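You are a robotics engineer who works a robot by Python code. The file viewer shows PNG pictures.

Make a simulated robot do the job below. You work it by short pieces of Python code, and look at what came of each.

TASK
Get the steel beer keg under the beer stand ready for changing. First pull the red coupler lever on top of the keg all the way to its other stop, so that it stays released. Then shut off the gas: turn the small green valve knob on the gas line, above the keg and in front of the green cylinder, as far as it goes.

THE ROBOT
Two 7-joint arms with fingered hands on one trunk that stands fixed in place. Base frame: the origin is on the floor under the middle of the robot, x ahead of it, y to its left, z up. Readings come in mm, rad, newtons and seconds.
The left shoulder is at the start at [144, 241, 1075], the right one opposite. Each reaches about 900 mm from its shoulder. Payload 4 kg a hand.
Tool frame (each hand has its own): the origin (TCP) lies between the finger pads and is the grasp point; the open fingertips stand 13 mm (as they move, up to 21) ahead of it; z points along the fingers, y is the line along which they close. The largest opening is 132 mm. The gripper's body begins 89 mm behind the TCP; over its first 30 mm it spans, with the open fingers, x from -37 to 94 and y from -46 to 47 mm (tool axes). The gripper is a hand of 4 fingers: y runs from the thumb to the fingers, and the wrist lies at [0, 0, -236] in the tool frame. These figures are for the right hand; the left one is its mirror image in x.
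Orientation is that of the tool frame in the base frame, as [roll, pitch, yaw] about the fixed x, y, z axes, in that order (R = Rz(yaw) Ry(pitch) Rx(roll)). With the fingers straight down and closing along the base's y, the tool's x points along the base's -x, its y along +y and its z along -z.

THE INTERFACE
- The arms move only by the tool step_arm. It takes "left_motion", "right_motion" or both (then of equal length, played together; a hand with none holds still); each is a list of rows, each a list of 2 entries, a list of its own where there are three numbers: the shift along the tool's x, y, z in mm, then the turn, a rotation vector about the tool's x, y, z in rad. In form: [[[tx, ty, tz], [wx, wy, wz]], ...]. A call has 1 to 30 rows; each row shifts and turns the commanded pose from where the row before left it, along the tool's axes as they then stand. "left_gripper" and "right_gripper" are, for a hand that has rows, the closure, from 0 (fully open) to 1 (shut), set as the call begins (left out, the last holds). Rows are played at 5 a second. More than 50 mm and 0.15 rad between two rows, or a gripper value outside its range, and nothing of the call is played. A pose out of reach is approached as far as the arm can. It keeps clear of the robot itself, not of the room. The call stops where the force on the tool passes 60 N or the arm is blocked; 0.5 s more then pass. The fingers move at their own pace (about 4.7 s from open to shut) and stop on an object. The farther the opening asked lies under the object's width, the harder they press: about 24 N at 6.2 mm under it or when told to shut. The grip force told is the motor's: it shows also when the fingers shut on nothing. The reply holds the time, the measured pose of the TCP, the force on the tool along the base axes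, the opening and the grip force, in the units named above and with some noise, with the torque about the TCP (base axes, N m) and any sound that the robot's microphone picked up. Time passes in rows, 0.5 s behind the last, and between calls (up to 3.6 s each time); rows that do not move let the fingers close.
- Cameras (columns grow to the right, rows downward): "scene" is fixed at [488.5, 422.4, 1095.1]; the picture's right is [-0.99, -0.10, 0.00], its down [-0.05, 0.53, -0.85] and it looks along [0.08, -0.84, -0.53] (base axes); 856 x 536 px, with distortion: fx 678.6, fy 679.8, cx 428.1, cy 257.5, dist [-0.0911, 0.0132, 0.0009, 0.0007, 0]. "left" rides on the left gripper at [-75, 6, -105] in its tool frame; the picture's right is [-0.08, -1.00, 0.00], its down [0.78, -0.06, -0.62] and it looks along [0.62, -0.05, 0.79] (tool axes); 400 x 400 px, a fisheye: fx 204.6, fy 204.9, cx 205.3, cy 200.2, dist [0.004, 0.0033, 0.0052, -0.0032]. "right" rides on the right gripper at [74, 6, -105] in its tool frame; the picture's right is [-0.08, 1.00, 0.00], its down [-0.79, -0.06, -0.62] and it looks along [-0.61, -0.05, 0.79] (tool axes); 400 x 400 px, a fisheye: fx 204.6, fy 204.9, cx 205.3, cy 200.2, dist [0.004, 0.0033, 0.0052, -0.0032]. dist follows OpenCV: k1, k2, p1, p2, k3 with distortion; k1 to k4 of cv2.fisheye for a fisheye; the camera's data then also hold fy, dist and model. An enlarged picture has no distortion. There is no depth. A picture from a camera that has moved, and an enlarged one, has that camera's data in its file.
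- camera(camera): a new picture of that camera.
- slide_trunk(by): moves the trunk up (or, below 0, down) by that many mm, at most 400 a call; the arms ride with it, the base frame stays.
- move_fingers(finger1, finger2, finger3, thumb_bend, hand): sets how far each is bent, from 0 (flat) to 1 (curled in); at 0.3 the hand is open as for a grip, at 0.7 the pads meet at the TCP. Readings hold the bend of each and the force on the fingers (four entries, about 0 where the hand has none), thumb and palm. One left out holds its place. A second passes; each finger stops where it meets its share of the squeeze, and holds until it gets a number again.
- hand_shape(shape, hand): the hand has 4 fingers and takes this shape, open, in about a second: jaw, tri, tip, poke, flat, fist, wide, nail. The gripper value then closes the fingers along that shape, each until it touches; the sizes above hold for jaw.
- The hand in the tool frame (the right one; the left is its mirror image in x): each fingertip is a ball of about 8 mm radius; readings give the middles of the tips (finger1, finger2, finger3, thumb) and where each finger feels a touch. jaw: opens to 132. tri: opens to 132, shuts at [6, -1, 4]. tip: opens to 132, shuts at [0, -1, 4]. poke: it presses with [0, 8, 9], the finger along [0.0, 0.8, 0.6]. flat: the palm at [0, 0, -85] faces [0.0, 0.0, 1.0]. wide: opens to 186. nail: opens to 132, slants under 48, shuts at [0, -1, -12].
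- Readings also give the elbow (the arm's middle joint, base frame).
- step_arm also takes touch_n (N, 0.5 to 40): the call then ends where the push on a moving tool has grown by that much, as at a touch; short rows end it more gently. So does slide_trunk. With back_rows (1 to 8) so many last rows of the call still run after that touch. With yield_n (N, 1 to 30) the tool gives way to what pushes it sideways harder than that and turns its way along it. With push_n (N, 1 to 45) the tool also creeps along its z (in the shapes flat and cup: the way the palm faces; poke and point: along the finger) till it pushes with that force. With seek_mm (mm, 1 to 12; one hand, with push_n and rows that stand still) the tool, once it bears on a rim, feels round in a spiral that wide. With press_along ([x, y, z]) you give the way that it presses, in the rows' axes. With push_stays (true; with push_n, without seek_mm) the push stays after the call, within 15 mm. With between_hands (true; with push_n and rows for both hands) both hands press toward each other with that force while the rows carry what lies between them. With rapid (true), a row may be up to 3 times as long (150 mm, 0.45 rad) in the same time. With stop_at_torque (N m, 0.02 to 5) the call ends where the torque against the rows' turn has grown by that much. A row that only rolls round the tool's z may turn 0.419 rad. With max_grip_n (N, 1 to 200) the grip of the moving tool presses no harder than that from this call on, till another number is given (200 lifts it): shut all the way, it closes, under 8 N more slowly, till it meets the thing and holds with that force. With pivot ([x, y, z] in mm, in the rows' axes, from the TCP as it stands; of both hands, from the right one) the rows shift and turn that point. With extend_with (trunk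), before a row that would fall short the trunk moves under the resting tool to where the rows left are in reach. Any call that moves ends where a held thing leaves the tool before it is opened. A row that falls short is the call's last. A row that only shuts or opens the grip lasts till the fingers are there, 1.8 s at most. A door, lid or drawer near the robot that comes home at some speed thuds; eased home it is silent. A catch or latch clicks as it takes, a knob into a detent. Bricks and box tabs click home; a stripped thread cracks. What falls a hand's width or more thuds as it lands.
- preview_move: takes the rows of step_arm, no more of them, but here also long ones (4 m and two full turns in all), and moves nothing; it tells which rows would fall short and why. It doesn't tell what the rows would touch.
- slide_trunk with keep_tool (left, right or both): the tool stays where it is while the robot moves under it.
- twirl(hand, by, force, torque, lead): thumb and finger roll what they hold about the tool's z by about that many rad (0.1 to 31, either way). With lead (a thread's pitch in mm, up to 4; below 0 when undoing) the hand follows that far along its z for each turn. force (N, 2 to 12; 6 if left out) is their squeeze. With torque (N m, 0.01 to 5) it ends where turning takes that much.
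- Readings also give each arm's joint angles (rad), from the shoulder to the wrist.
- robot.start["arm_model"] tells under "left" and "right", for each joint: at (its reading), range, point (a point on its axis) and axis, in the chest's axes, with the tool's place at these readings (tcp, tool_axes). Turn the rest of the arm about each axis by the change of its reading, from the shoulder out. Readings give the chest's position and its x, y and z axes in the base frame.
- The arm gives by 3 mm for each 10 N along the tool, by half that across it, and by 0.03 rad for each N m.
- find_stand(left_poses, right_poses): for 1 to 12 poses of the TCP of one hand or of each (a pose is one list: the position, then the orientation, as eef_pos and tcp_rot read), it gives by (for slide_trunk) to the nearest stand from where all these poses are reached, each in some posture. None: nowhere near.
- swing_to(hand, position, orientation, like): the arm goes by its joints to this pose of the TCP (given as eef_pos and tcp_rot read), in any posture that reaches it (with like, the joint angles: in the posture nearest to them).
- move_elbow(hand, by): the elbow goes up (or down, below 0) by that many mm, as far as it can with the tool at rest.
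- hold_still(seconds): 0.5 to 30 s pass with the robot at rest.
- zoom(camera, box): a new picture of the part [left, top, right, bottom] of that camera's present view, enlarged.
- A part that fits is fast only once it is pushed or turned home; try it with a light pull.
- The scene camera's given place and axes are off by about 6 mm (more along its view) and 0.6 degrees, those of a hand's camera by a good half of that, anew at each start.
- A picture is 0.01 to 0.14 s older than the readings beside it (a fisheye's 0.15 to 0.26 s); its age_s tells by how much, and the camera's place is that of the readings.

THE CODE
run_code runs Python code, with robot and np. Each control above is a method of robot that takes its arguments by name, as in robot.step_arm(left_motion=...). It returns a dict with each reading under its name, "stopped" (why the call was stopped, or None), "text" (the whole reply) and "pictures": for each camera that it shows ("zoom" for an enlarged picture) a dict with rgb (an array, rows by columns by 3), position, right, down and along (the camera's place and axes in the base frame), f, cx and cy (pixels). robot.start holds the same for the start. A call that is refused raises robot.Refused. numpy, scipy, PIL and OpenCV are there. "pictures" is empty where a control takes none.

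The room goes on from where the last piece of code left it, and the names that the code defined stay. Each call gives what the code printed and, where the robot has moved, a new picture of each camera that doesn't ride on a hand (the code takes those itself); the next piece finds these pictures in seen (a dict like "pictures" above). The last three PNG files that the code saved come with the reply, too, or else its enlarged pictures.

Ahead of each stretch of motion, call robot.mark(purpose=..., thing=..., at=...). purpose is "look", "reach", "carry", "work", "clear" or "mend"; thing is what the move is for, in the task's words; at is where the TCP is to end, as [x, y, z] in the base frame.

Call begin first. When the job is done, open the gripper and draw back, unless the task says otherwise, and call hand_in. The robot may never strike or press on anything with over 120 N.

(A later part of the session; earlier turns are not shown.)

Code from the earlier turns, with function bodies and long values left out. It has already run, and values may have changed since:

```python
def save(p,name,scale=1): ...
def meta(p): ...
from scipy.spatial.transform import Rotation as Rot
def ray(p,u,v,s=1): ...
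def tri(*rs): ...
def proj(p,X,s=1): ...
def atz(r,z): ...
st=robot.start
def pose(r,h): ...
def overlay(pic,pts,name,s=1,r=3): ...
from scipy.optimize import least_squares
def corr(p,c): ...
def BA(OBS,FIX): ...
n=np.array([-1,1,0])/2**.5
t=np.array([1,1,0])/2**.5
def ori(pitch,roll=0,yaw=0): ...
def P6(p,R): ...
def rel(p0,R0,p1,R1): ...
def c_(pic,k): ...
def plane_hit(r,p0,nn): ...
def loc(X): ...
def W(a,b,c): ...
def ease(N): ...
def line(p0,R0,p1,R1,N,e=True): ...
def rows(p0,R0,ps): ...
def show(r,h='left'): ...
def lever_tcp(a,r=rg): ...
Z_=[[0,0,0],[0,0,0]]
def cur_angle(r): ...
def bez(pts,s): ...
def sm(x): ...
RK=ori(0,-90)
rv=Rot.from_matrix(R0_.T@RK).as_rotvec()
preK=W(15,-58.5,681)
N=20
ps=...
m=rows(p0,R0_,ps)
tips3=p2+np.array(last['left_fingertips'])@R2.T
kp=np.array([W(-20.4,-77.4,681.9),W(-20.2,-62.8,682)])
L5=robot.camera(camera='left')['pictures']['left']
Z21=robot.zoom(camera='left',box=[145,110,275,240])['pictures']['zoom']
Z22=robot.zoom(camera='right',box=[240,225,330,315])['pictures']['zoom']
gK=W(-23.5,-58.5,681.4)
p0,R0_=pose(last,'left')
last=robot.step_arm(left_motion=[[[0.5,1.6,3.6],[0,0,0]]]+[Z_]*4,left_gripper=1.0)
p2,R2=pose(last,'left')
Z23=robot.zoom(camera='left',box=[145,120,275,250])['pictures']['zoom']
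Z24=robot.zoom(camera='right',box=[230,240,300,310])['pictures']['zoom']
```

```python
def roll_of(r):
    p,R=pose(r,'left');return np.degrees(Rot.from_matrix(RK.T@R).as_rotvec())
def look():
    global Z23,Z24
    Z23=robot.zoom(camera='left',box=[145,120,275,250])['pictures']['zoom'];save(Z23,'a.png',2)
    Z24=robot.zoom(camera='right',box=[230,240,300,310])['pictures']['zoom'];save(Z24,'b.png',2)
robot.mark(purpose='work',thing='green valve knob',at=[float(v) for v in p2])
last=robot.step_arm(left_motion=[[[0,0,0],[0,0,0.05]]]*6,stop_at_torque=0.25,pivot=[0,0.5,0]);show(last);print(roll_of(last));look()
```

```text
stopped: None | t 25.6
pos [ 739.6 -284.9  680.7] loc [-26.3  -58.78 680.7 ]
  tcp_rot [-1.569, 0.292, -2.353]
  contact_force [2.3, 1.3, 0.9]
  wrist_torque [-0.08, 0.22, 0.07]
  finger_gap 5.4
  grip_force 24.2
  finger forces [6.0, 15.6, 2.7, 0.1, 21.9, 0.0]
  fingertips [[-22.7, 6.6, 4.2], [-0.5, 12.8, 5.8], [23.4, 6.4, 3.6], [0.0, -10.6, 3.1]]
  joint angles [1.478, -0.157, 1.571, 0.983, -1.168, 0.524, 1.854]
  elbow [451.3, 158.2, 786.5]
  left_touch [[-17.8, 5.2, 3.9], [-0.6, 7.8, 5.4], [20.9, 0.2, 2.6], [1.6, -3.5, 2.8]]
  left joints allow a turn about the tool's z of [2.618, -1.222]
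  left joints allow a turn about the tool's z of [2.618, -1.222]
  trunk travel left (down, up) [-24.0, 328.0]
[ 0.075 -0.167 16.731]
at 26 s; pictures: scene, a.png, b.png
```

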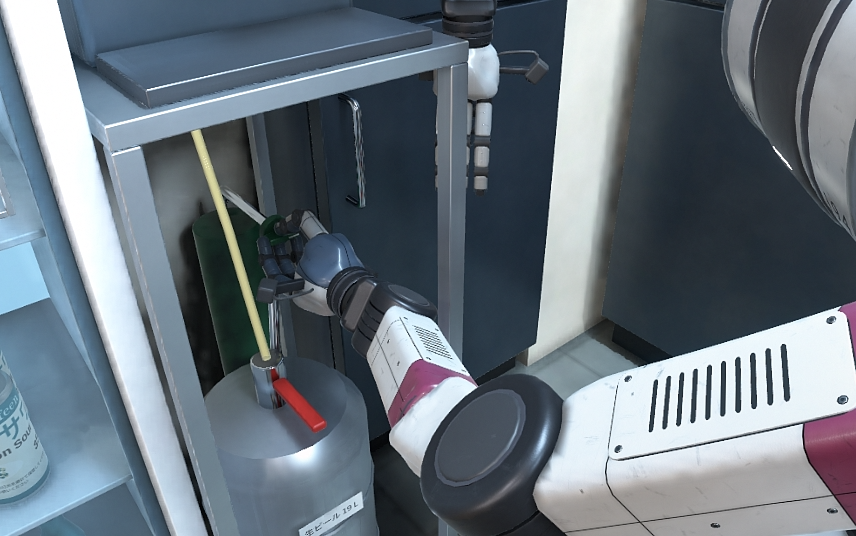

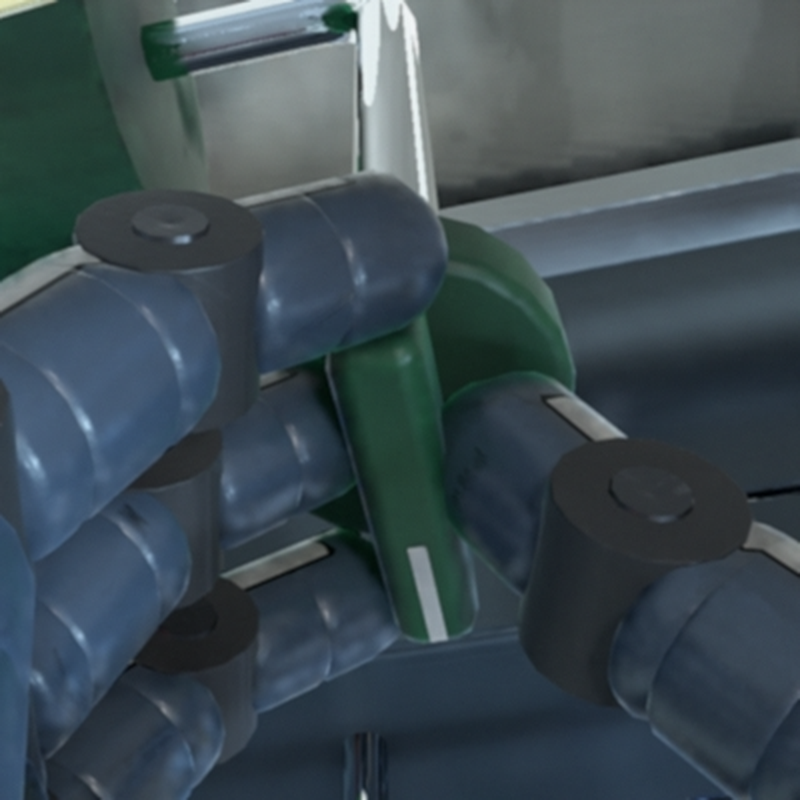

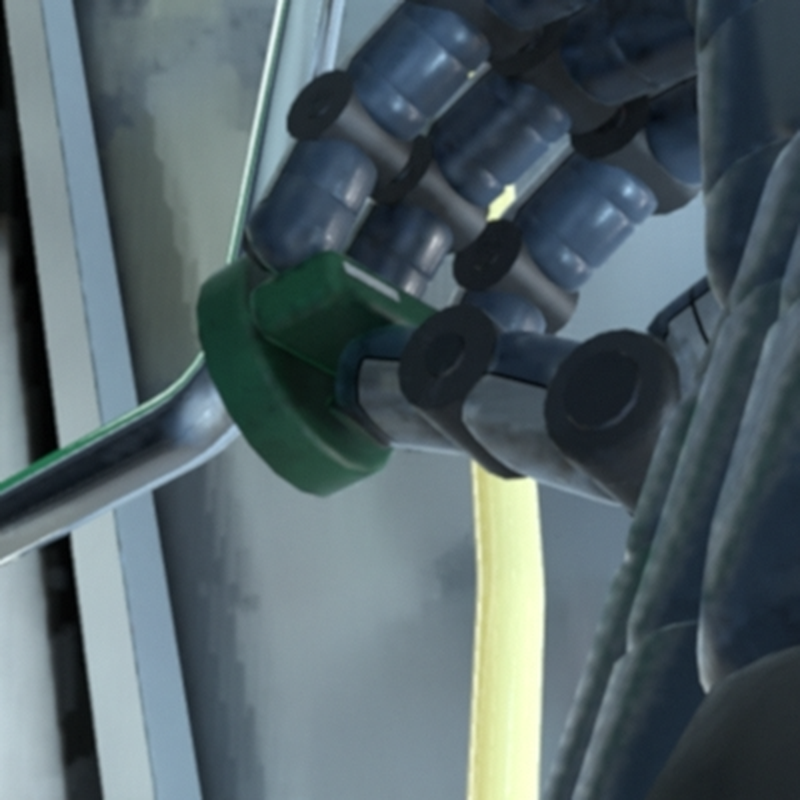

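```python
robot.mark(purpose='work',thing='green valve knob',at=[float(v) for v in p2])
last=robot.step_arm(left_motion=[[[0,0,0],[0,0,-0.07]]]*10,stop_at_torque=0.5,pivot=[0,0.5,0]);show(last);print(roll_of(last));look()
```

```text
stopped: None | t 28.2
pos [ 741.6 -283.   679.9] loc [-26.371 -56.023 679.9  ]
  tcp_rot [-1.569, -0.383, -2.363]
  contact_force [2.6, 2.7, 0.7]
  wrist_torque [0.29, -0.19, -0.11]
  finger_gap 4.9
  grip_force 23.9
  finger forces [11.4, 12.2, 9.1, 0.0, 19.4, 0.0]
  fingertips [[-23.1, 3.1, 2.9], [0.0, 10.5, 6.2], [23.0, 10.9, 4.1], [-0.1, -10.2, 2.7]]
  joint angles [1.4, -0.161, 1.716, 0.979, -1.285, 0.433, 2.484]
  elbow [434.5, 159.1, 768.8]
  left_touch [[-18.0, 4.6, 2.1], [0.9, 5.7, 6.6], [22.9, 5.5, 3.8], [-0.3, -3.9, 3.2]]
  left joints allow a turn about the tool's z of [3.316, -0.524]
  left joints allow a turn about the tool's z of [3.316, -0.524]
  trunk travel left (down, up) [-24.0, 328.0]
[  0.027   0.365 -21.945]
at 28 s; pictures: scene, a.png, b.png
```

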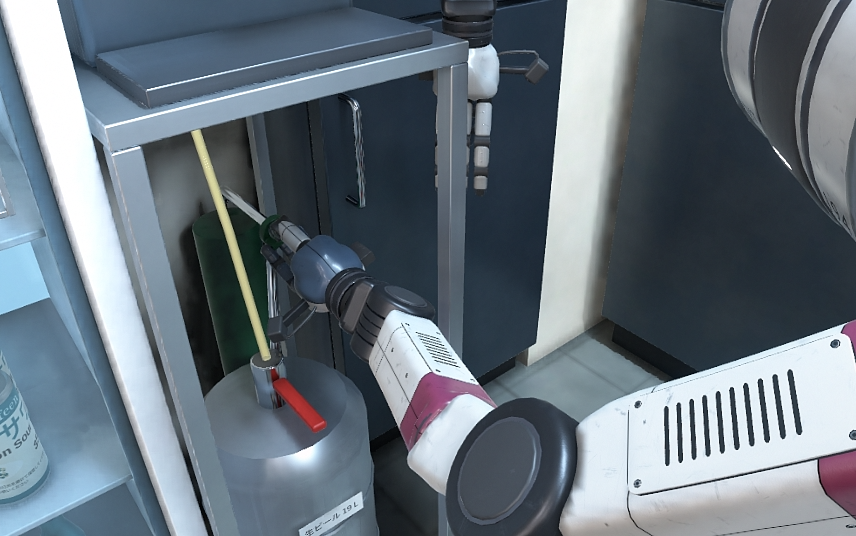

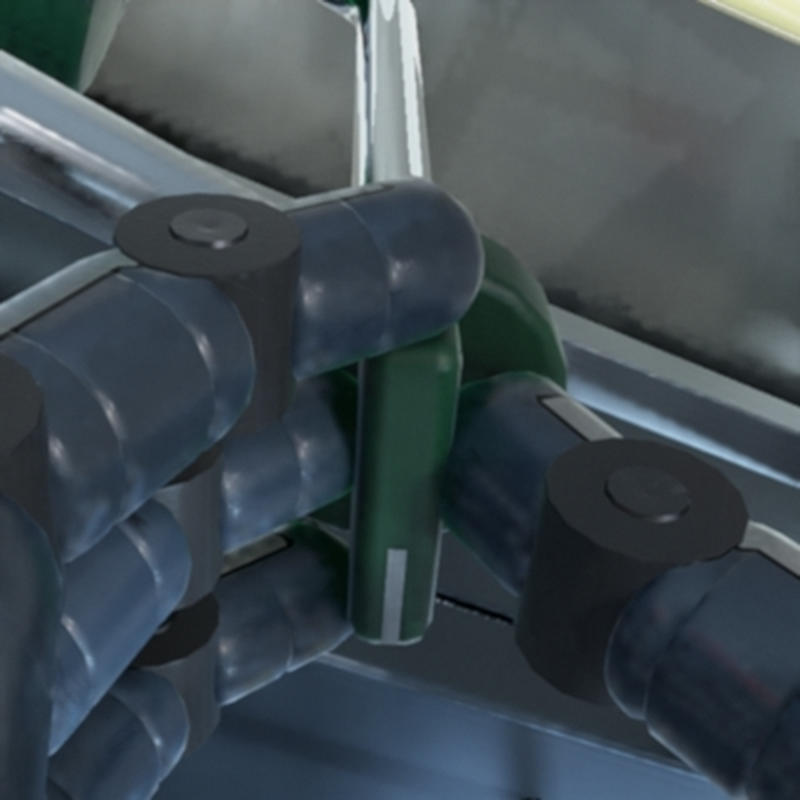

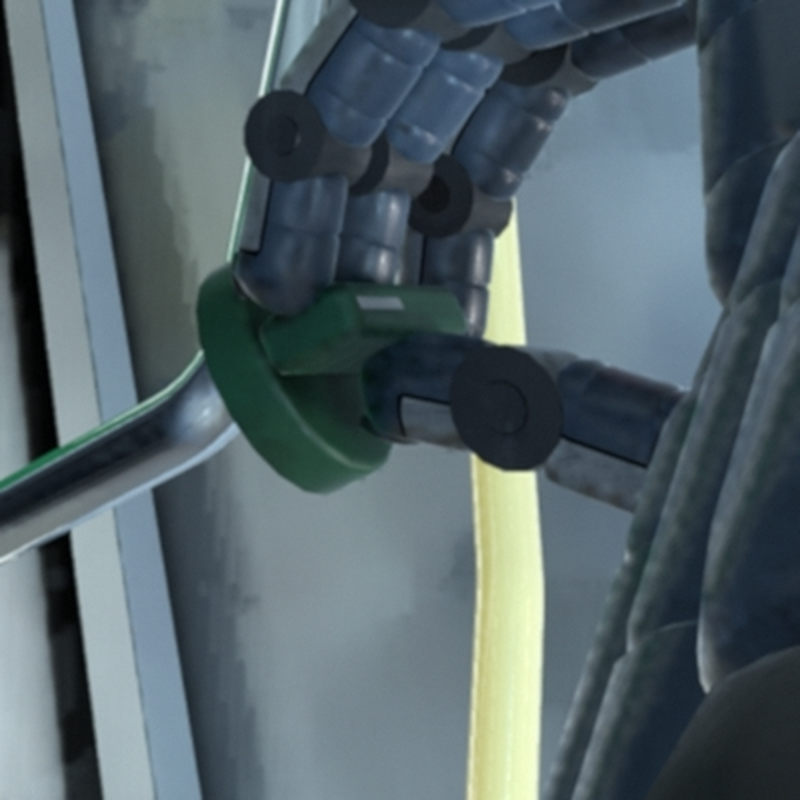

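```python
AM=st['arm_model']['left']
def fk(q,r):
    T=np.eye(4);pts=[]
    for i in range(7):
        a=np.array(AM['axis'][i]);a=a/np.linalg.norm(a);p=np.array(AM['point'][i])
        pts.append(T[:3,:3]@p+T[:3,3])
        Ri=Rot.from_rotvec(a*(q[i]-AM['at'][i])).as_matrix();Ti=np.eye(4);Ti[:3,:3]=Ri;Ti[:3,3]=p-Ri@p;T=T@Ti
    Rc=np.array(r['chest axes']).T;pc=np.array(r['chest position'])
    return pc+Rc@(T[:3,:3]@AM['tcp']+T[:3,3]),Rc@T[:3,:3]@np.array(AM['tool_axes']).T,pc+np.array(pts)@Rc.T
q=np.array(last['left_joint angles']);p2,R2=pose(last,'left')
pf,Rf,pts=fk(q,last);print(pf-p2,Rot.from_matrix(Rf.T@R2).as_rotvec(),pts[3],last['left_elbow'])
def ik(q0,p,R,ez):
    def f(q):
        a,b,c=fk(q,last);return np.r_[a-p,300*Rot.from_matrix(b.T@R).as_rotvec(),0.3*(c[3][2]-ez)]
    s=least_squares(f,q0);return s.x,s.cost
qq=q.copy()
for ez in range(770,670,-10):
    qq,c=ik(qq,pf,Rf,ez);print(ez,qq,round(c,2),fk(qq,last)[2][3].round())
print(robot.preview_move(left_motion=[[[0,0,0],[0,0,-0.1]]]*15)['text'])
```

```text
[-0.317 -1.212  1.095] [-0.002  0.    -0.002] [436.08  156.378 767.93 ] [434.5, 159.1, 768.8]
770 [ 1.411 -0.16   1.697  0.979 -1.272  0.444  2.492] 0.0 [438. 157. 770.]
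760 [ 1.358 -0.169  1.793  0.979 -1.34   0.389  2.455] 0.0 [427. 154. 760.]
750 [ 1.3   -0.185  1.899  0.979 -1.422  0.326  2.42 ] 0.0 [415. 150. 750.]
740 [ 1.234 -0.212  2.025  0.979 -1.534  0.251  2.396] 0.0 [399. 142. 740.]
730 [ 1.15  -0.26   2.193  0.979 -1.756  0.148  2.434] 0.0 [378. 129. 730.]
720 [ 1.03  -0.367  2.465  0.981 -3.817  0.055  4.198] 0.54 [345. 100. 723.]
710 [ 1.028 -0.365  2.464  0.986 -3.846  0.053  4.227] 7.81 [345. 101. 723.]
700 [ 1.026 -0.363  2.463  0.991 -3.877  0.051  4.257] 23.55 [344. 101. 722.]
690 [ 1.023 -0.361  2.462  0.996 -3.908  0.049  4.289] 47.79 [344. 102. 722.]
680 [ 1.021 -0.36   2.461  1.001 -3.941  0.048  4.322] 80.53 [343. 102. 721.]
left hand would fall short: row 7, 8, 9, 10, 11, 12, 13, 14, 15 (row 7: joint 7 at its end (1 is at the shoulder); short by 1.0 mm and 0.07 rad; no clear posture reaches the last pose from here; it does with the tool turned by [0.087, 0.087, -0.227] rad about the base axes; with extend_with the robot looks for a place from which the rows are in reach)
left fingertips at the last pose, as now bent (base frame): [[735.0, -294.0, 660.0], [737.0, -296.0, 684.0], [740.0, -289.0, 706.0], [748.0, -280.0, 677.0]]
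at 28 s; pictures: scene
```

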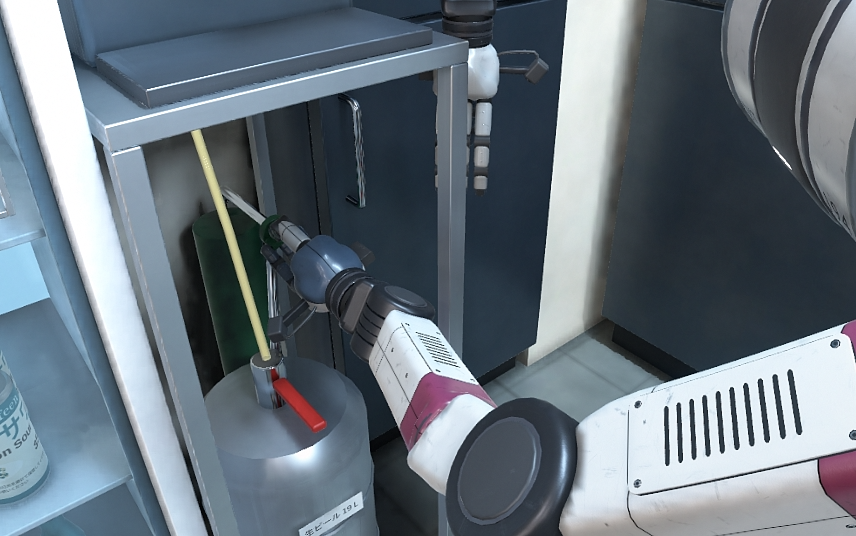

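```python
robot.mark(purpose='work',thing='green valve knob',at=[float(v) for v in p2])
last=robot.step_arm(left_motion=[[[0,0,0],[0,0,-0.07]]]*7,stop_at_torque=0.3,pivot=[0,0.5,0]);show(last);print(roll_of(last));look()
print('axial torque',np.array(last['left_wrist_torque'])@(-n))
```

```text
stopped: None | t 30.0
pos [ 741.3 -283.5  677.9] loc [-26.512 -56.588 677.9  ]
  tcp_rot [-1.57, -0.877, -2.357]
  contact_force [2.2, 0.8, -1.2]
  wrist_torque [0.26, -0.18, -0.13]
  finger_gap 4.7
  grip_force 24.4
  finger forces [12.2, 13.4, 9.4, 0.0, 18.2, 0.0]
  fingertips [[-21.7, 4.1, 3.7], [0.3, 12.3, 5.3], [23.1, 11.1, 5.2], [-0.1, -10.2, 2.7]]
  joint angles [1.356, -0.169, 1.789, 0.977, -1.335, 0.396, 2.948]
  elbow [427.1, 153.2, 757.3]
  left_touch [[-18.2, 5.2, 3.2], [0.2, 6.9, 5.9], [22.9, 6.2, 5.5], [-0.4, -3.3, 3.0]]
  left joints allow a turn about the tool's z of [3.84, 0.0]
  left joints allow a turn about the tool's z of [3.84, 0.0]
  trunk travel left (down, up) [-24.0, 328.0]
[  0.022   0.023 -50.248]
axial torque 0.31112698372208086
at 30 s; pictures: scene, a.png, b.png
```

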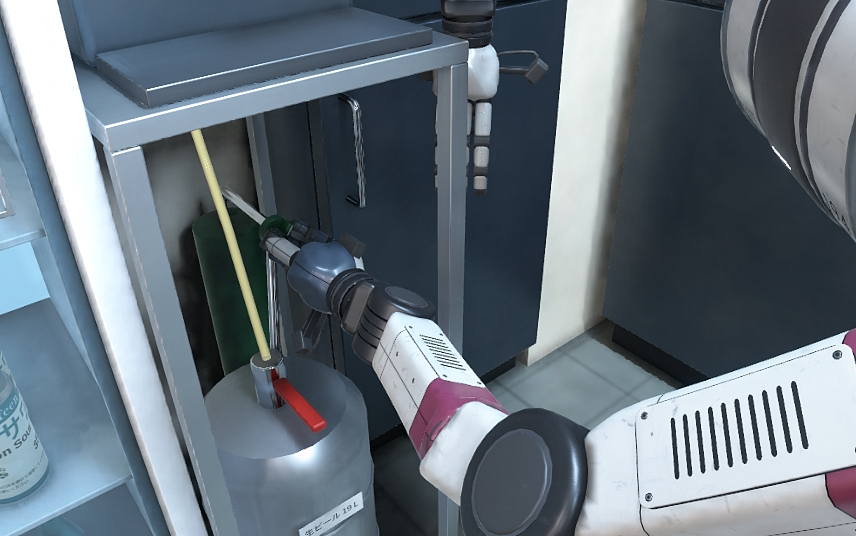

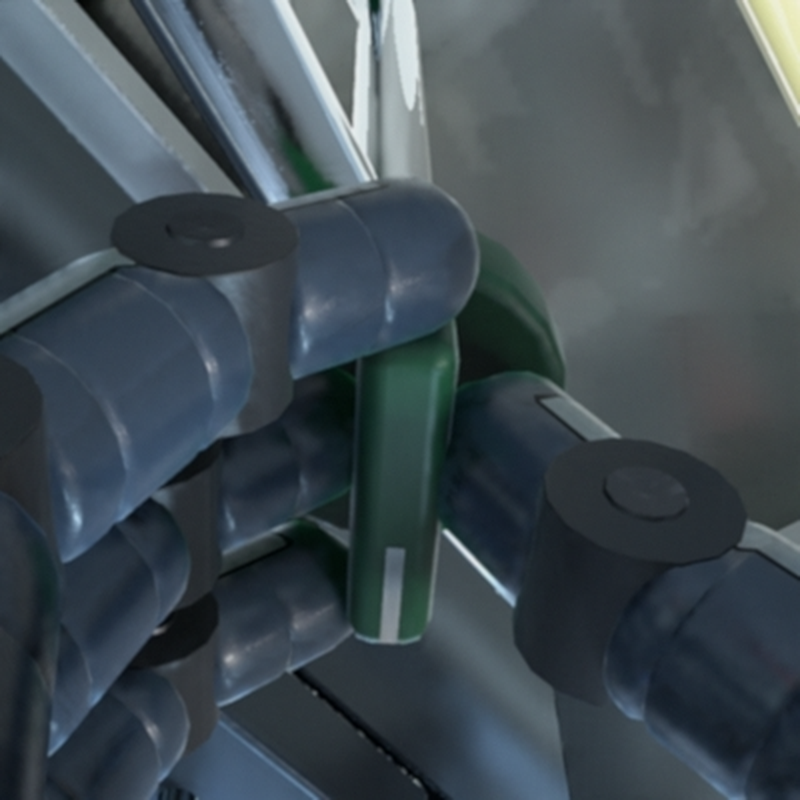

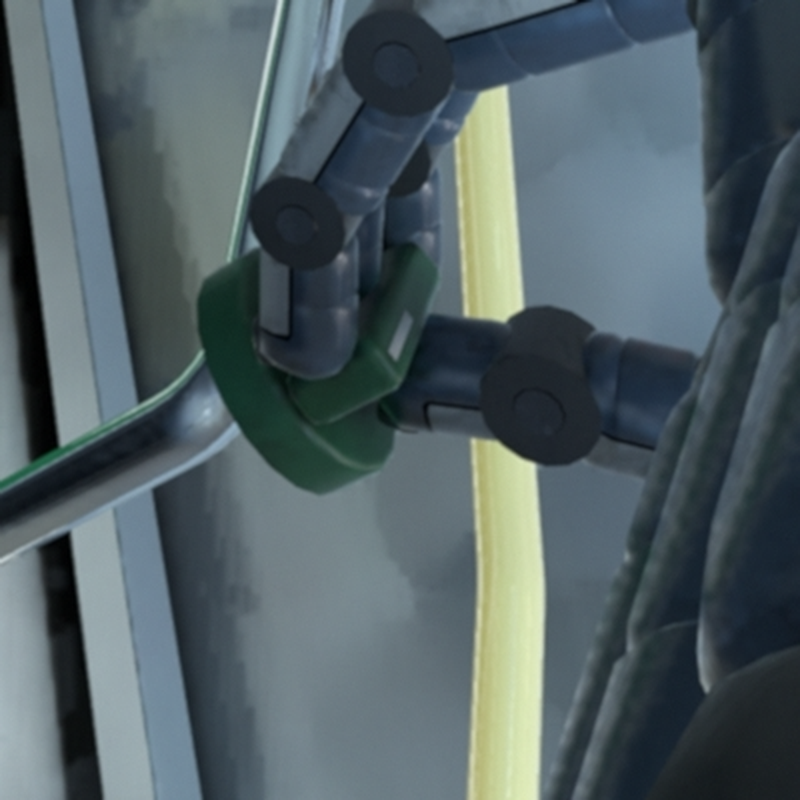

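```python
p0,R0_=pose(last,'left')
back=W(2,-58,681)
m=[Z_]*4+rows(p0,R0_,line(p0,R0_,back,R0_,3))+[[[0,0,0],[0,0,float(a)]] for a in np.diff(np.r_[0,ease(12)])*np.pi]
print([round(x[1][2],2) for x in m])
RK2=R0_@Rot.from_euler('z',np.pi).as_matrix()
pv=robot.preview_move(left_motion=m+[[[0,0,28],[0,0,0]],[[0,0,0],[0,0,-1.5]],[[0,0,0],[0,0,-1.4]]])['text'];print(pv)
assert pv.startswith('every')
robot.mark(purpose='reach',thing='green valve knob',at=[float(v) for v in back])
last=robot.step_arm(left_motion=m,left_gripper=0.76);show(last);print(roll_of(last));look()
```

```text
[0, 0, 0, 0, 0.0, 0.0, 0.0, 0.12, 0.19, 0.25, 0.31, 0.34, 0.36, 0.36, 0.34, 0.31, 0.25, 0.19, 0.12]
every row is in reach
left fingertips at the last pose, as now bent (base frame): [[753.0, -277.0, 666.0], [738.0, -294.0, 674.0], [724.0, -306.0, 688.0], [745.0, -283.0, 691.0]]
stopped: None | t 35.3
pos [ 719.6 -264.   683.2] loc [  2.621 -58.144 683.2  ]
  tcp_rot [1.572, 0.888, 0.785]
  contact_force [0.6, -0.3, 0.0]
  wrist_torque [-0.01, -0.02, 0.03]
  finger_gap 31.9
  grip_force 0.0
  finger forces [0.1, 0.1, 0.0, 0.1, 0.1, 0.0]
  fingertips [[-23.1, 23.5, 5.3], [0.1, 24.2, 4.4], [23.2, 24.6, 5.0], [-0.4, -25.1, 3.4]]
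  joint angles [1.82, -0.173, 0.981, 1.162, -0.749, 0.895, 0.136]
  elbow [501.8, 156.4, 867.2]
  left joints allow a turn about the tool's z of [0.698, -4.014]
  left joints allow a turn about the tool's z of [0.698, -4.014]
  trunk travel left (down, up) [-24.0, 328.0]
[  0.063   0.09  129.121]
at 35 s; pictures: scene, a.png, b.png
```

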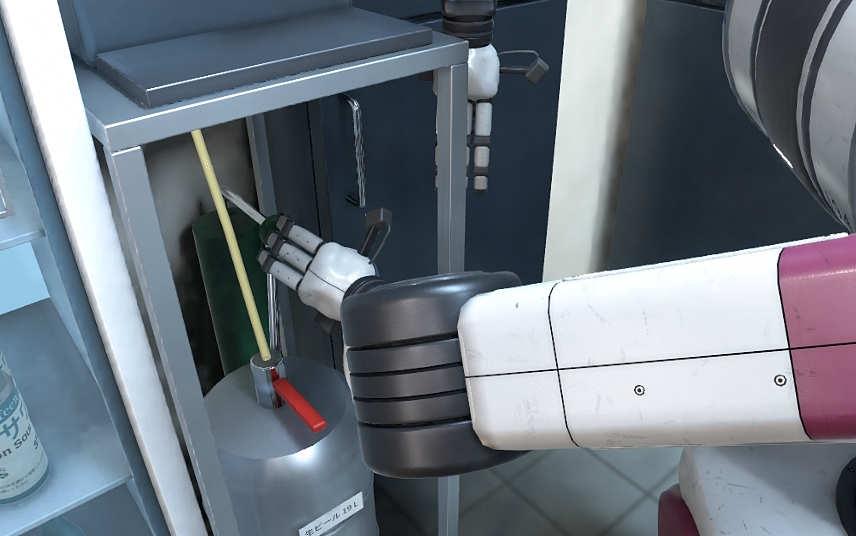

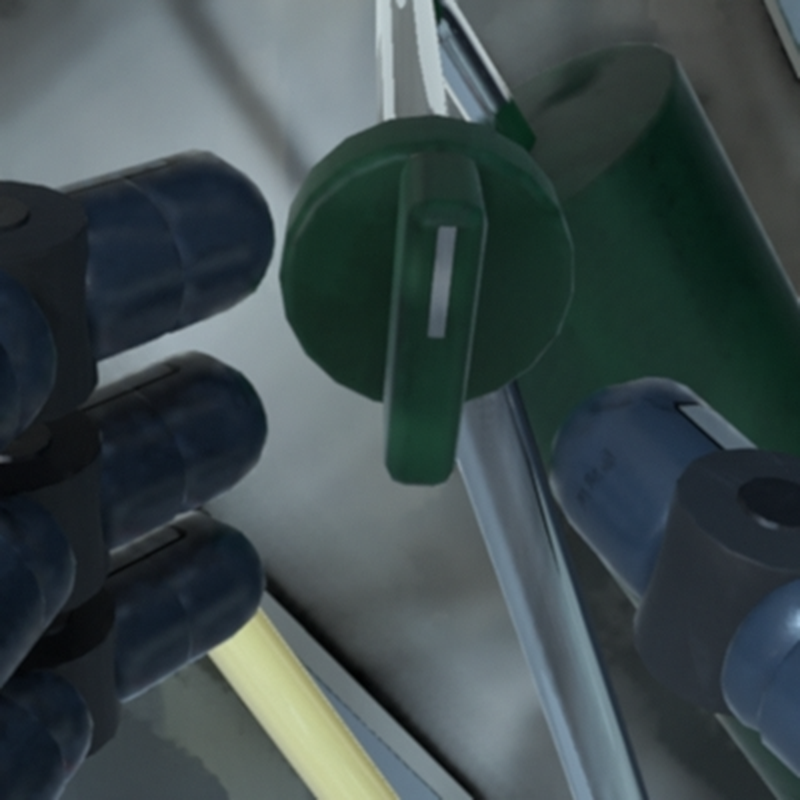

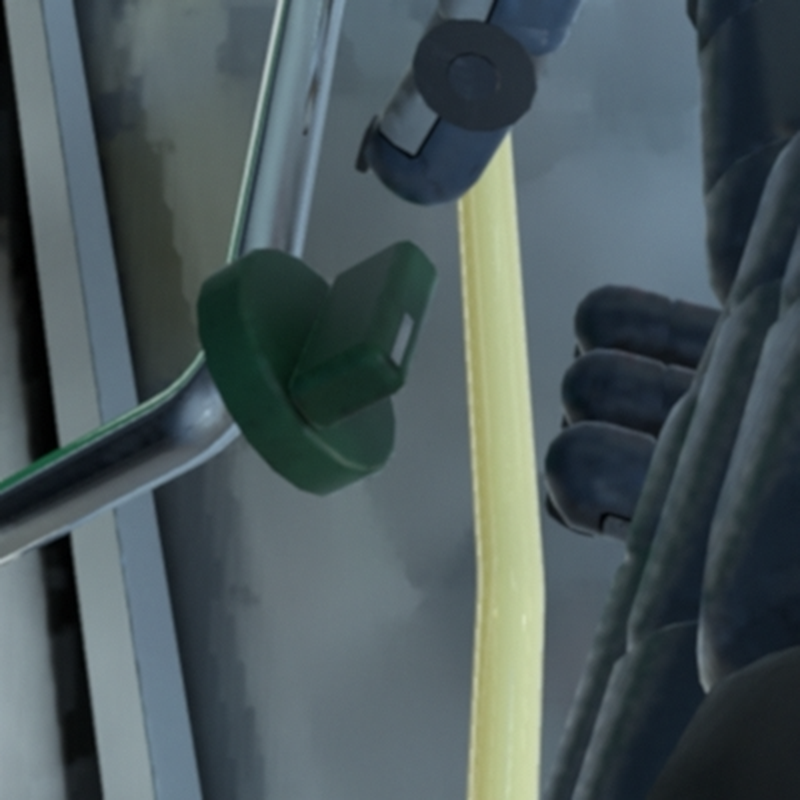

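```python
p0,R0_=pose(last,'left')
a=plane_hit(ray(c_(Z23,'l'),447,226,2),W(-20.3,0,0),n);b=plane_hit(ray(c_(Z23,'l'),436,337,2),W(-20.3,0,0),n);e=plane_hit(ray(c_(Z23,'l'),420,484,2),W(-20.8,0,0),n)
print(loc(a),loc(b),loc(e),'centre',loc((a+e)/2),'tool',R0_.T@((a+e)/2-p0),'angle',np.degrees(np.arctan2((a-e)[2],-(a-e)@t)))
KC=W(-24.5,-58,681.6)
gK=KC-R0_@np.array([2.0,0.3,0])
robot.mark(purpose='reach',thing='green valve knob',at=[float(v) for v in gK])
last=robot.step_arm(left_motion=rows(p0,R0_,line(p0,R0_,gK,R0_,5)),touch_n=5);show(last)
p0,R0_=pose(last,'left');print('knob centre in tool',R0_.T@(KC-p0));look()
```

```text
[-20.3   -71.9   695.769] [-20.3   -62.854 683.893] [-20.8   -48.41  665.182] centre [-20.55  -60.155 680.475] tool [ 0.851 -3.244 23.175] angle 52.475876176866116
stopped: None | t 37.0
pos [ 737.6 -286.2  684.1] loc [-25.805 -61.114 684.1  ]
  tcp_rot [1.571, 0.891, 0.785]
  contact_force [-0.3, -0.7, 0.5]
  wrist_torque [-0.02, 0.01, 0.02]
  finger_gap 31.9
  grip_force 0.0
  finger forces [0.1, 0.0, 0.0, 0.0, 0.0, 0.0]
  fingertips [[-23.1, 23.5, 5.3], [0.1, 24.2, 4.4], [23.2, 24.6, 5.0], [-0.4, -25.1, 3.4]]
  joint angles [1.799, -0.25, 0.984, 0.998, -0.768, 0.817, 0.202]
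  elbow [490.8, 131.6, 864.8]
  left joints allow a turn about the tool's z of [0.0, -3.316]
  left joints allow a turn about the tool's z of [0.0, -3.316]
  trunk travel left (down, up) [-24.0, 328.0]
knob centre in tool [ 3.901  0.849 -1.306]
at 37 s; pictures: scene, a.png, b.png
```

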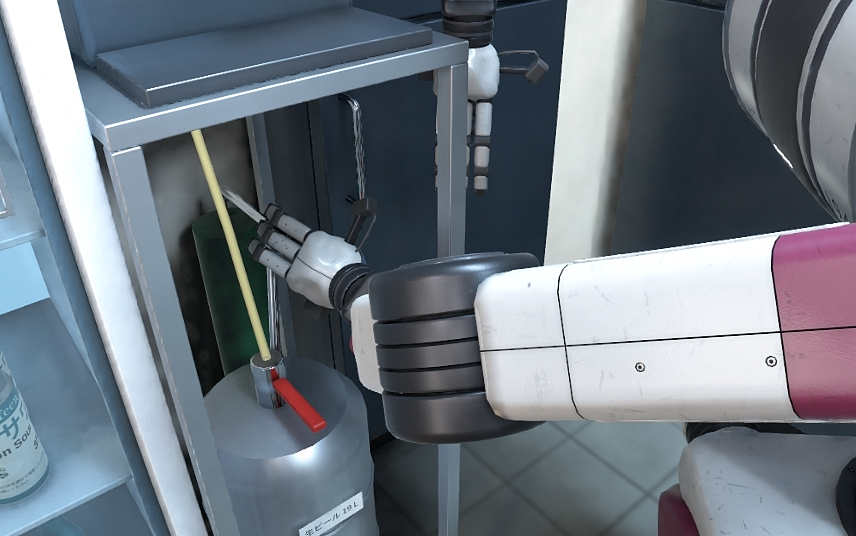

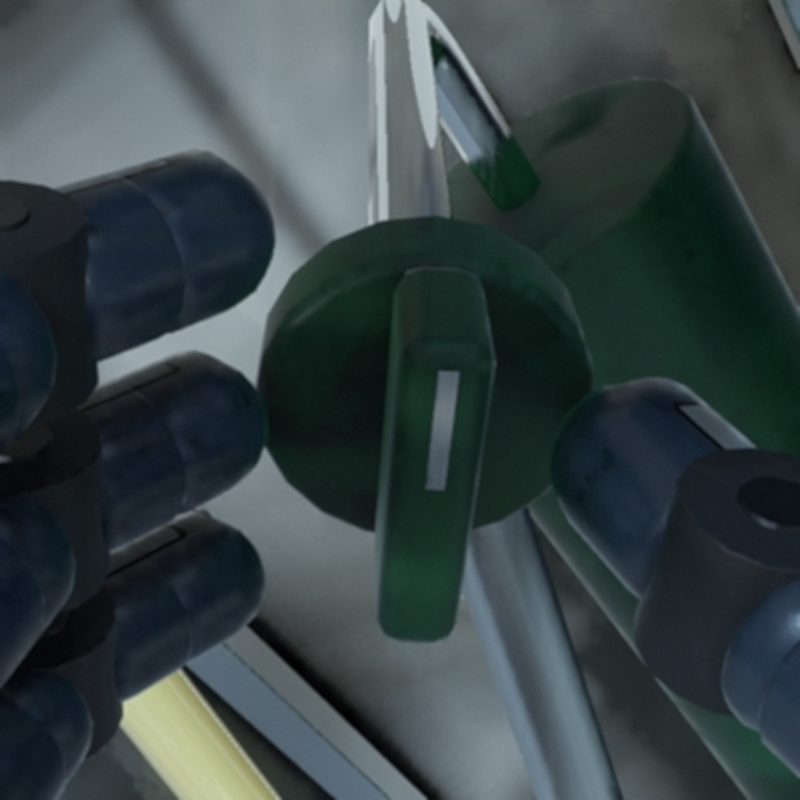

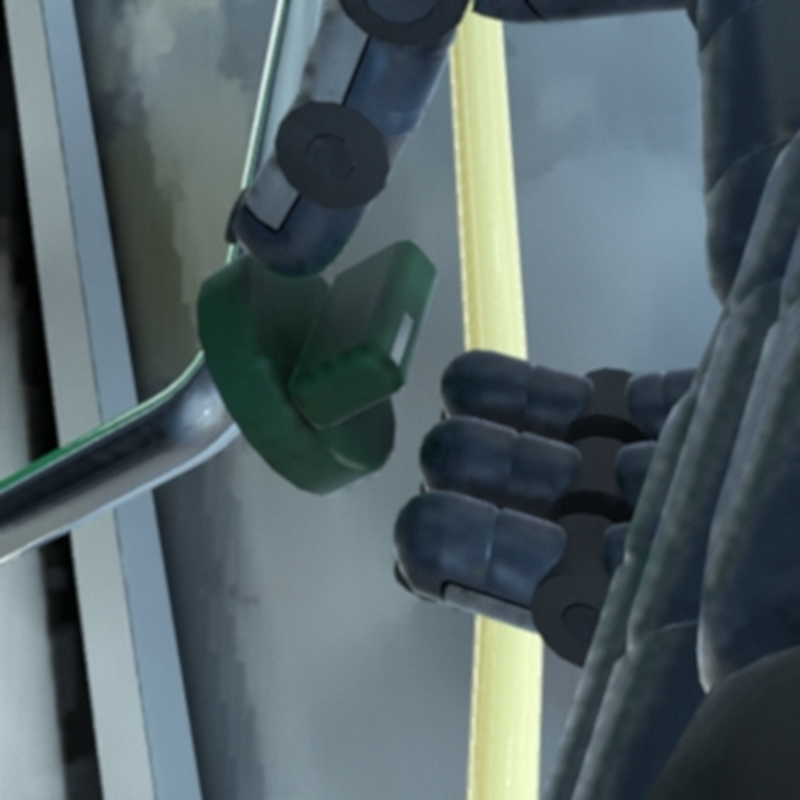

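```python
last=robot.step_arm(left_motion=[[[0,-1.8,0],[0,0,0]]]+[Z_]*4,left_gripper=1.0);show(last)
ff=last['left_finger forces']
assert ff[2]>3 and ff[4]>10
p0,R0_=pose(last,'left')
robot.mark(purpose='work',thing='green valve knob',at=[float(v) for v in p0])
last=robot.step_arm(left_motion=[[[0,0,0],[0,0,-0.07]]]*8+[[[0,0,0],[0,0,-0.045]]]*7,stop_at_torque=0.6,pivot=[2.5,0.8,0]);show(last);print(roll_of(last));look()
print('axial torque',np.array(last['left_wrist_torque'])@(-n))
```

```text
stopped: None | t 38.5
pos [ 736.8 -287.6  683.6] loc [-26.229 -62.669 683.6  ]
  tcp_rot [1.571, 0.891, 0.785]
  contact_force [-0.4, -0.2, 0.5]
  wrist_torque [0.01, 0.02, 0.0]
  finger_gap 3.9
  grip_force 16.9
  finger forces [2.2, 2.6, 2.1, 0.0, 5.8, 0.0]
  fingertips [[-23.1, 7.3, 6.3], [-0.1, 10.5, 6.7], [23.3, 10.8, 4.7], [0.5, -13.4, 4.2]]
  joint angles [1.794, -0.255, 0.983, 0.99, -0.77, 0.817, 0.204]
  elbow [489.7, 129.7, 862.5]
  left_mean force [-0.04, 0.65, 0.41]
  left_touch [[-17.0, 6.0, 6.7], [-0.1, 4.6, 5.3], [23.2, 4.1, 4.8], [-0.6, -6.0, 4.9]]
  left joints allow a turn about the tool's z of [0.0, -3.316]
  left joints allow a turn about the tool's z of [0.0, -3.316]
  trunk travel left (down, up) [-24.0, 328.0]
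Traceback (most recent call last):
  File "code31", line 4, in <module>
    assert ff[2]>3 and ff[4]>10
           ^^^^^^^^^^^^^^^^^^^^
AssertionError
at 39 s; pictures: scene
```

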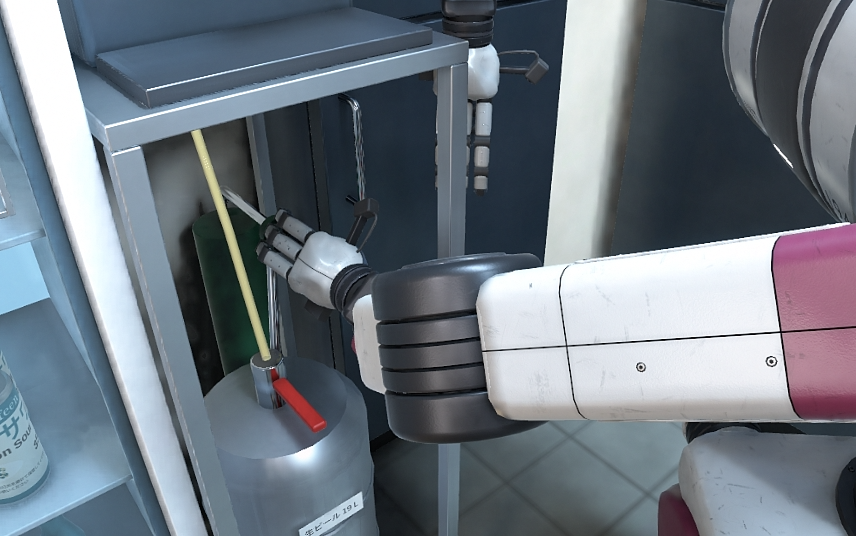

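```python
p0,R0_=pose(last,'left')
robot.mark(purpose='work',thing='green valve knob',at=[float(v) for v in p0])
last=robot.step_arm(left_motion=[Z_]+[[[0,0,0],[0,0,-0.07]]]*8+[[[0,0,0],[0,0,-0.045]]]*7,stop_at_torque=0.6,pivot=[3,-0.5,0]);show(last);print(roll_of(last));look()
print('axial torque',np.array(last['left_wrist_torque'])@(-n))
```

```text
stopped: stopped in row 16 (left hand): the torque grew by the amount asked; the commanded pose is now the measured one | t 43.1
pos [ 738.7 -285.8  683.5] loc [-26.3   -60.053 683.5  ]
  tcp_rot [-1.547, 1.421, -2.327]
  contact_force [-0.3, -0.2, 1.5]
  wrist_torque [0.41, -0.33, 0.09]
  finger_gap 4.6
  grip_force 23.9
  finger forces [7.5, 9.8, 14.6, 0.1, 24.1, 0.0]
  fingertips [[-22.8, 2.1, 3.8], [0.0, 10.8, 5.2], [22.7, 13.5, 6.4], [0.6, -11.9, 3.0]]
  joint angles [1.691, -0.197, 1.196, 0.995, -0.906, 0.726, 0.902]
  elbow [483.0, 146.5, 837.9]
  left_touch [[-17.7, 2.4, 3.8], [1.2, 5.6, 4.7], [23.8, 8.0, 5.6], [-0.8, -5.1, 3.1]]
  left joints allow a turn about the tool's z of [0.873, -2.443]
  left joints allow a turn about the tool's z of [0.873, -2.443]
  trunk travel left (down, up) [-23.0, 328.0]
  stopped in row 16 (left hand) the torque grew by the amount asked; the commanded pose is now the measured one
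[-0.063 -0.413 81.42 ]
axial torque 0.5232590180780451
at 43 s; pictures: scene, a.png, b.png
```

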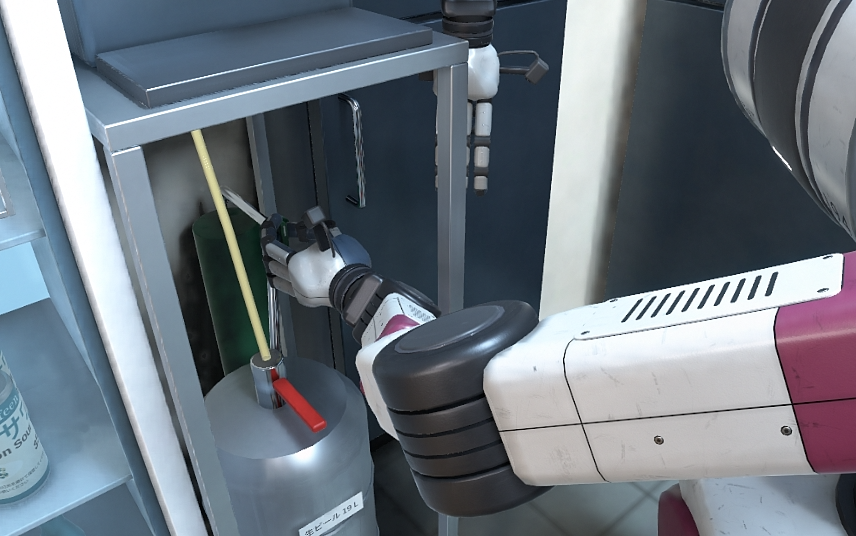

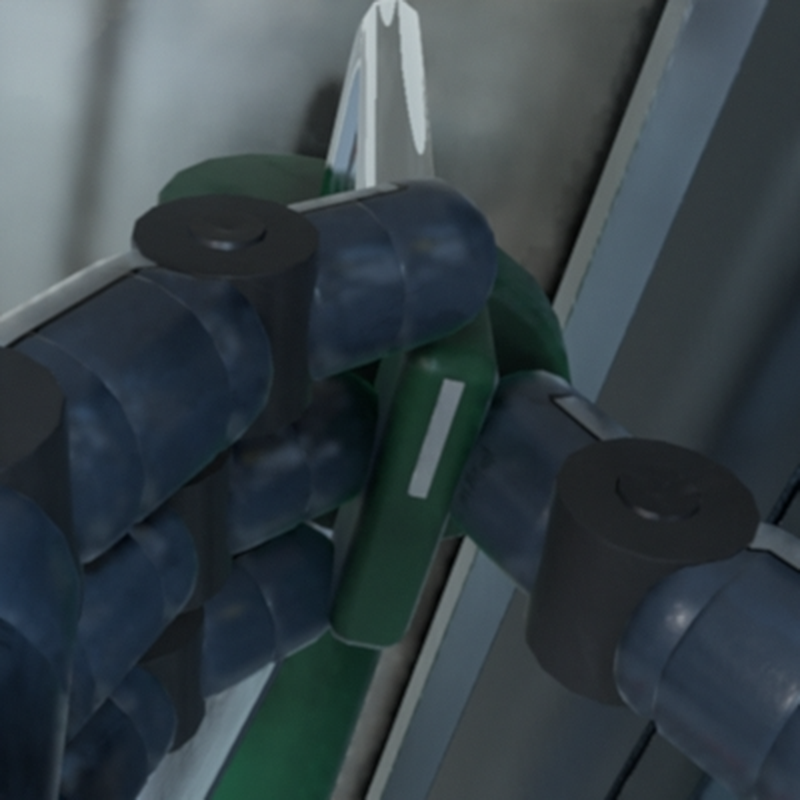

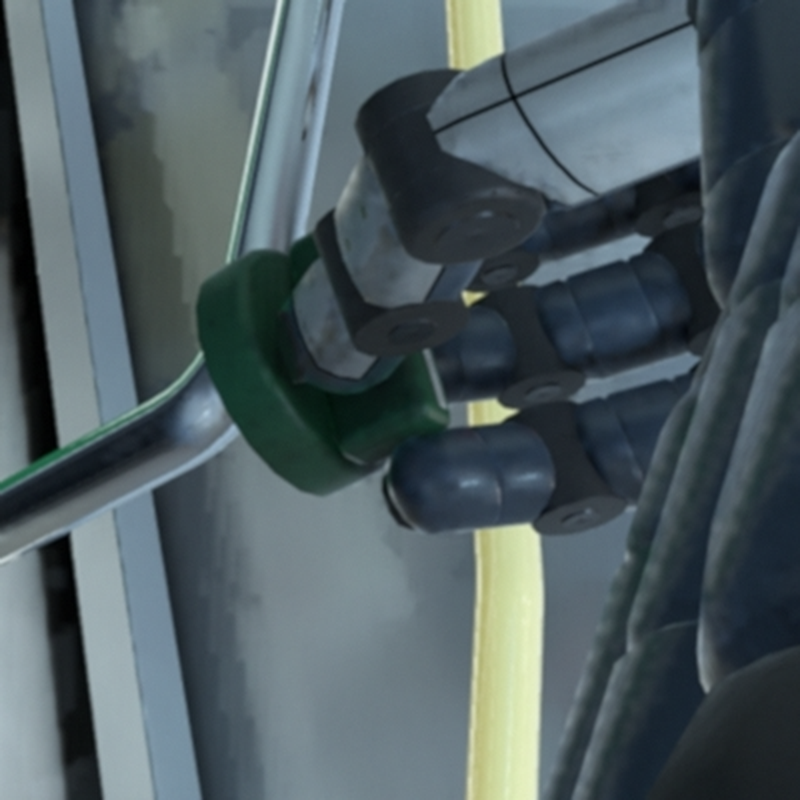

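```python
a=plane_hit(ray(c_(Z23,'l'),454,380,2),W(-20.3,0,0),n);b=plane_hit(ray(c_(Z23,'l'),418,497,2),W(-20.3,0,0),n);e=plane_hit(ray(c_(Z23,'l'),370,645,2),W(-20.8,0,0),n)
print('knob angle',np.degrees(np.arctan2((a-e)[2],-(a-e)@t)),np.degrees(np.arctan2((a-b)[2],-(a-b)@t)))
p0,R0_=pose(last,'left');l0=loc(p0)
end=W(270,0,690);RE=ori(45);rv=Rot.from_matrix(R0_.T@RE).as_rotvec();N=19
ps=[(bez([p0,W(70,l0[1],l0[2]),W(90,10,690),end],s),R0_@Rot.from_rotvec(rv*sm((i+1-5)/(N-5))).as_matrix()) for i,s in enumerate(ease(N))]
m=[Z_]*4+rows(p0,R0_,ps)
for i,(p,R) in enumerate(ps):
    h=min(85,20+14*((i+5)*0.2+0.3))
    print(loc(p).round(),'thumb',loc(p+R@[0,-h,0]).round(),loc(p+R@[0,-max(h,72),-45]).round(),'wrist',loc(p+R@[0,0,-236]).round(),'cam',loc(p+R@[-100,6,-110]).round())
print(robot.preview_move(left_motion=m)['text'])
```

```text
knob angle 90.69117652688301 90.96257026694148
[-20. -60. 684.] thumb [-21. -98. 689.] [  24. -131.  694.] wrist [216. -61. 683.] cam [ 90. -40. 781.]
[-12. -60. 684.] thumb [ -12. -100.  690.] [  32. -131.  694.] wrist [224. -61. 683.] cam [ 98. -39. 781.]
[ -2. -58. 684.] thumb [  -2. -102.  690.] [  43. -130.  694.] wrist [234. -60. 683.] cam [108. -38. 781.]
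[ 10. -56. 684.] thumb [   9. -103.  691.] [  54. -128.  694.] wrist [246. -58. 683.] cam [120. -36. 781.]
[ 22. -53. 684.] thumb [  22. -102.  691.] [  67. -125.  695.] wrist [258. -55. 683.] cam [133. -33. 782.]
[ 36. -49. 685.] thumb [  36. -101.  692.] [  80. -120.  696.] wrist [272. -50. 692.] cam [143. -29. 786.]
[ 50. -43. 685.] thumb [ 50. -98. 692.] [  95. -115.  698.] wrist [286. -43. 703.] cam [153. -24. 791.]
[ 66. -37. 686.] thumb [ 65. -94. 693.] [ 109. -108.  700.] wrist [300. -36. 716.] cam [162. -18. 797.]
[ 82. -30. 686.] thumb [ 81. -90. 693.] [ 125. -101.  703.] wrist [314. -28. 730.] cam [172. -12. 804.]
[ 99. -23. 687.] thumb [ 98. -86. 694.] [142. -94. 706.] wrist [328. -21. 746.] cam [181.  -6. 810.]
[118. -16. 688.] thumb [117. -82. 694.] [160. -87. 708.] wrist [342. -13. 762.] cam [191.   0. 816.]
[139. -10. 688.] thumb [137. -79. 694.] [179. -81. 711.] wrist [357.  -7. 778.] cam [202.   5. 822.]
[160.  -5. 689.] thumb [159. -77. 693.] [199. -77. 713.] wrist [372.  -2. 794.] cam [214.   8. 827.]
[182.  -2. 689.] thumb [181. -77. 693.] [220. -76. 716.] wrist [386.   1. 809.] cam [227.  10. 831.]
[204.  -0. 690.] thumb [203. -77. 692.] [241. -77. 718.] wrist [400.   2. 822.] cam [240.  11. 834.]
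[225.   1. 690.] thumb [225. -79. 692.] [260. -79. 719.] wrist [413.   3. 833.] cam [252.  10. 836.]
[244.   1. 690.] thumb [243. -82. 691.] [278. -82. 720.] wrist [423.   2. 843.] cam [263.   9. 837.]
[259.   1. 690.] thumb [259. -84. 691.] [292. -84. 721.] wrist [432.   1. 851.] cam [271.   7. 838.]
[270.   0. 690.] thumb [270. -85. 690.] [302. -85. 722.] wrist [437.   0. 857.] cam [277.   6. 838.]
every row is in reach
left fingertips at the last pose, as now bent (base frame): [[587.0, -45.0, 702.0], [582.0, -29.0, 685.0], [573.0, -16.0, 668.0], [565.0, -43.0, 687.0]]
at 43 s; pictures: scene
```

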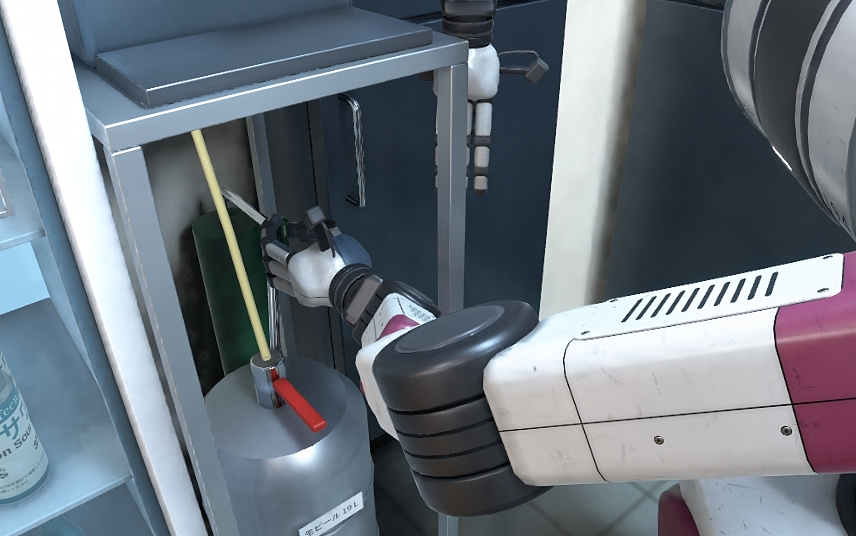

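```python
robot.mark(purpose='clear',thing='green valve knob',at=[float(v) for v in end])
last=robot.step_arm(left_motion=m,left_gripper=0.0);show(last)
print(last['right_contact_force'],last['right_eef_pos'])
Za=robot.zoom(camera='right',box=[230,240,300,310])['pictures']['zoom'];save(Za,'a.png',2)
Zb=robot.zoom(camera='right',box=[255,170,345,260])['pictures']['zoom'];save(Zb,'b.png',2)
Zc=robot.zoom(camera='scene',box=[170,170,430,470])['pictures']['zoom'];save(Zc,'c.png')
```

```text
stopped: None | t 49.9
pos [572.  -32.3 688.4] loc [270.826   1.324 688.4  ]
  tcp_rot [-3.128, 0.788, 2.362]
  contact_force [0.9, -0.3, -0.1]
  wrist_torque [0.0, 0.0, 0.01]
  finger_gap 132.0
  grip_force 0.0
  finger forces [0.0, 0.0, 0.1, 0.0, 0.0, 0.1]
  fingertips [[-24.1, 74.1, 4.1], [-0.1, 73.7, 5.2], [23.3, 73.6, 5.9], [0.3, -75.1, 3.8]]
  joint angles [2.36, 0.354, 0.871, 2.272, 0.274, 0.888, 0.216]
  elbow [524.2, 338.7, 1039.5]
  left joints allow a turn about the tool's z of [1.92, -4.538]
  left joints allow a turn about the tool's z of [1.92, -4.538]
  trunk travel left (down, up) [-23.0, 328.0]
[0.7, 0.2, 0.7] [516.2, -373.1, 755.2]
at 50 s; pictures: scene, a.png, b.png, c.png
```

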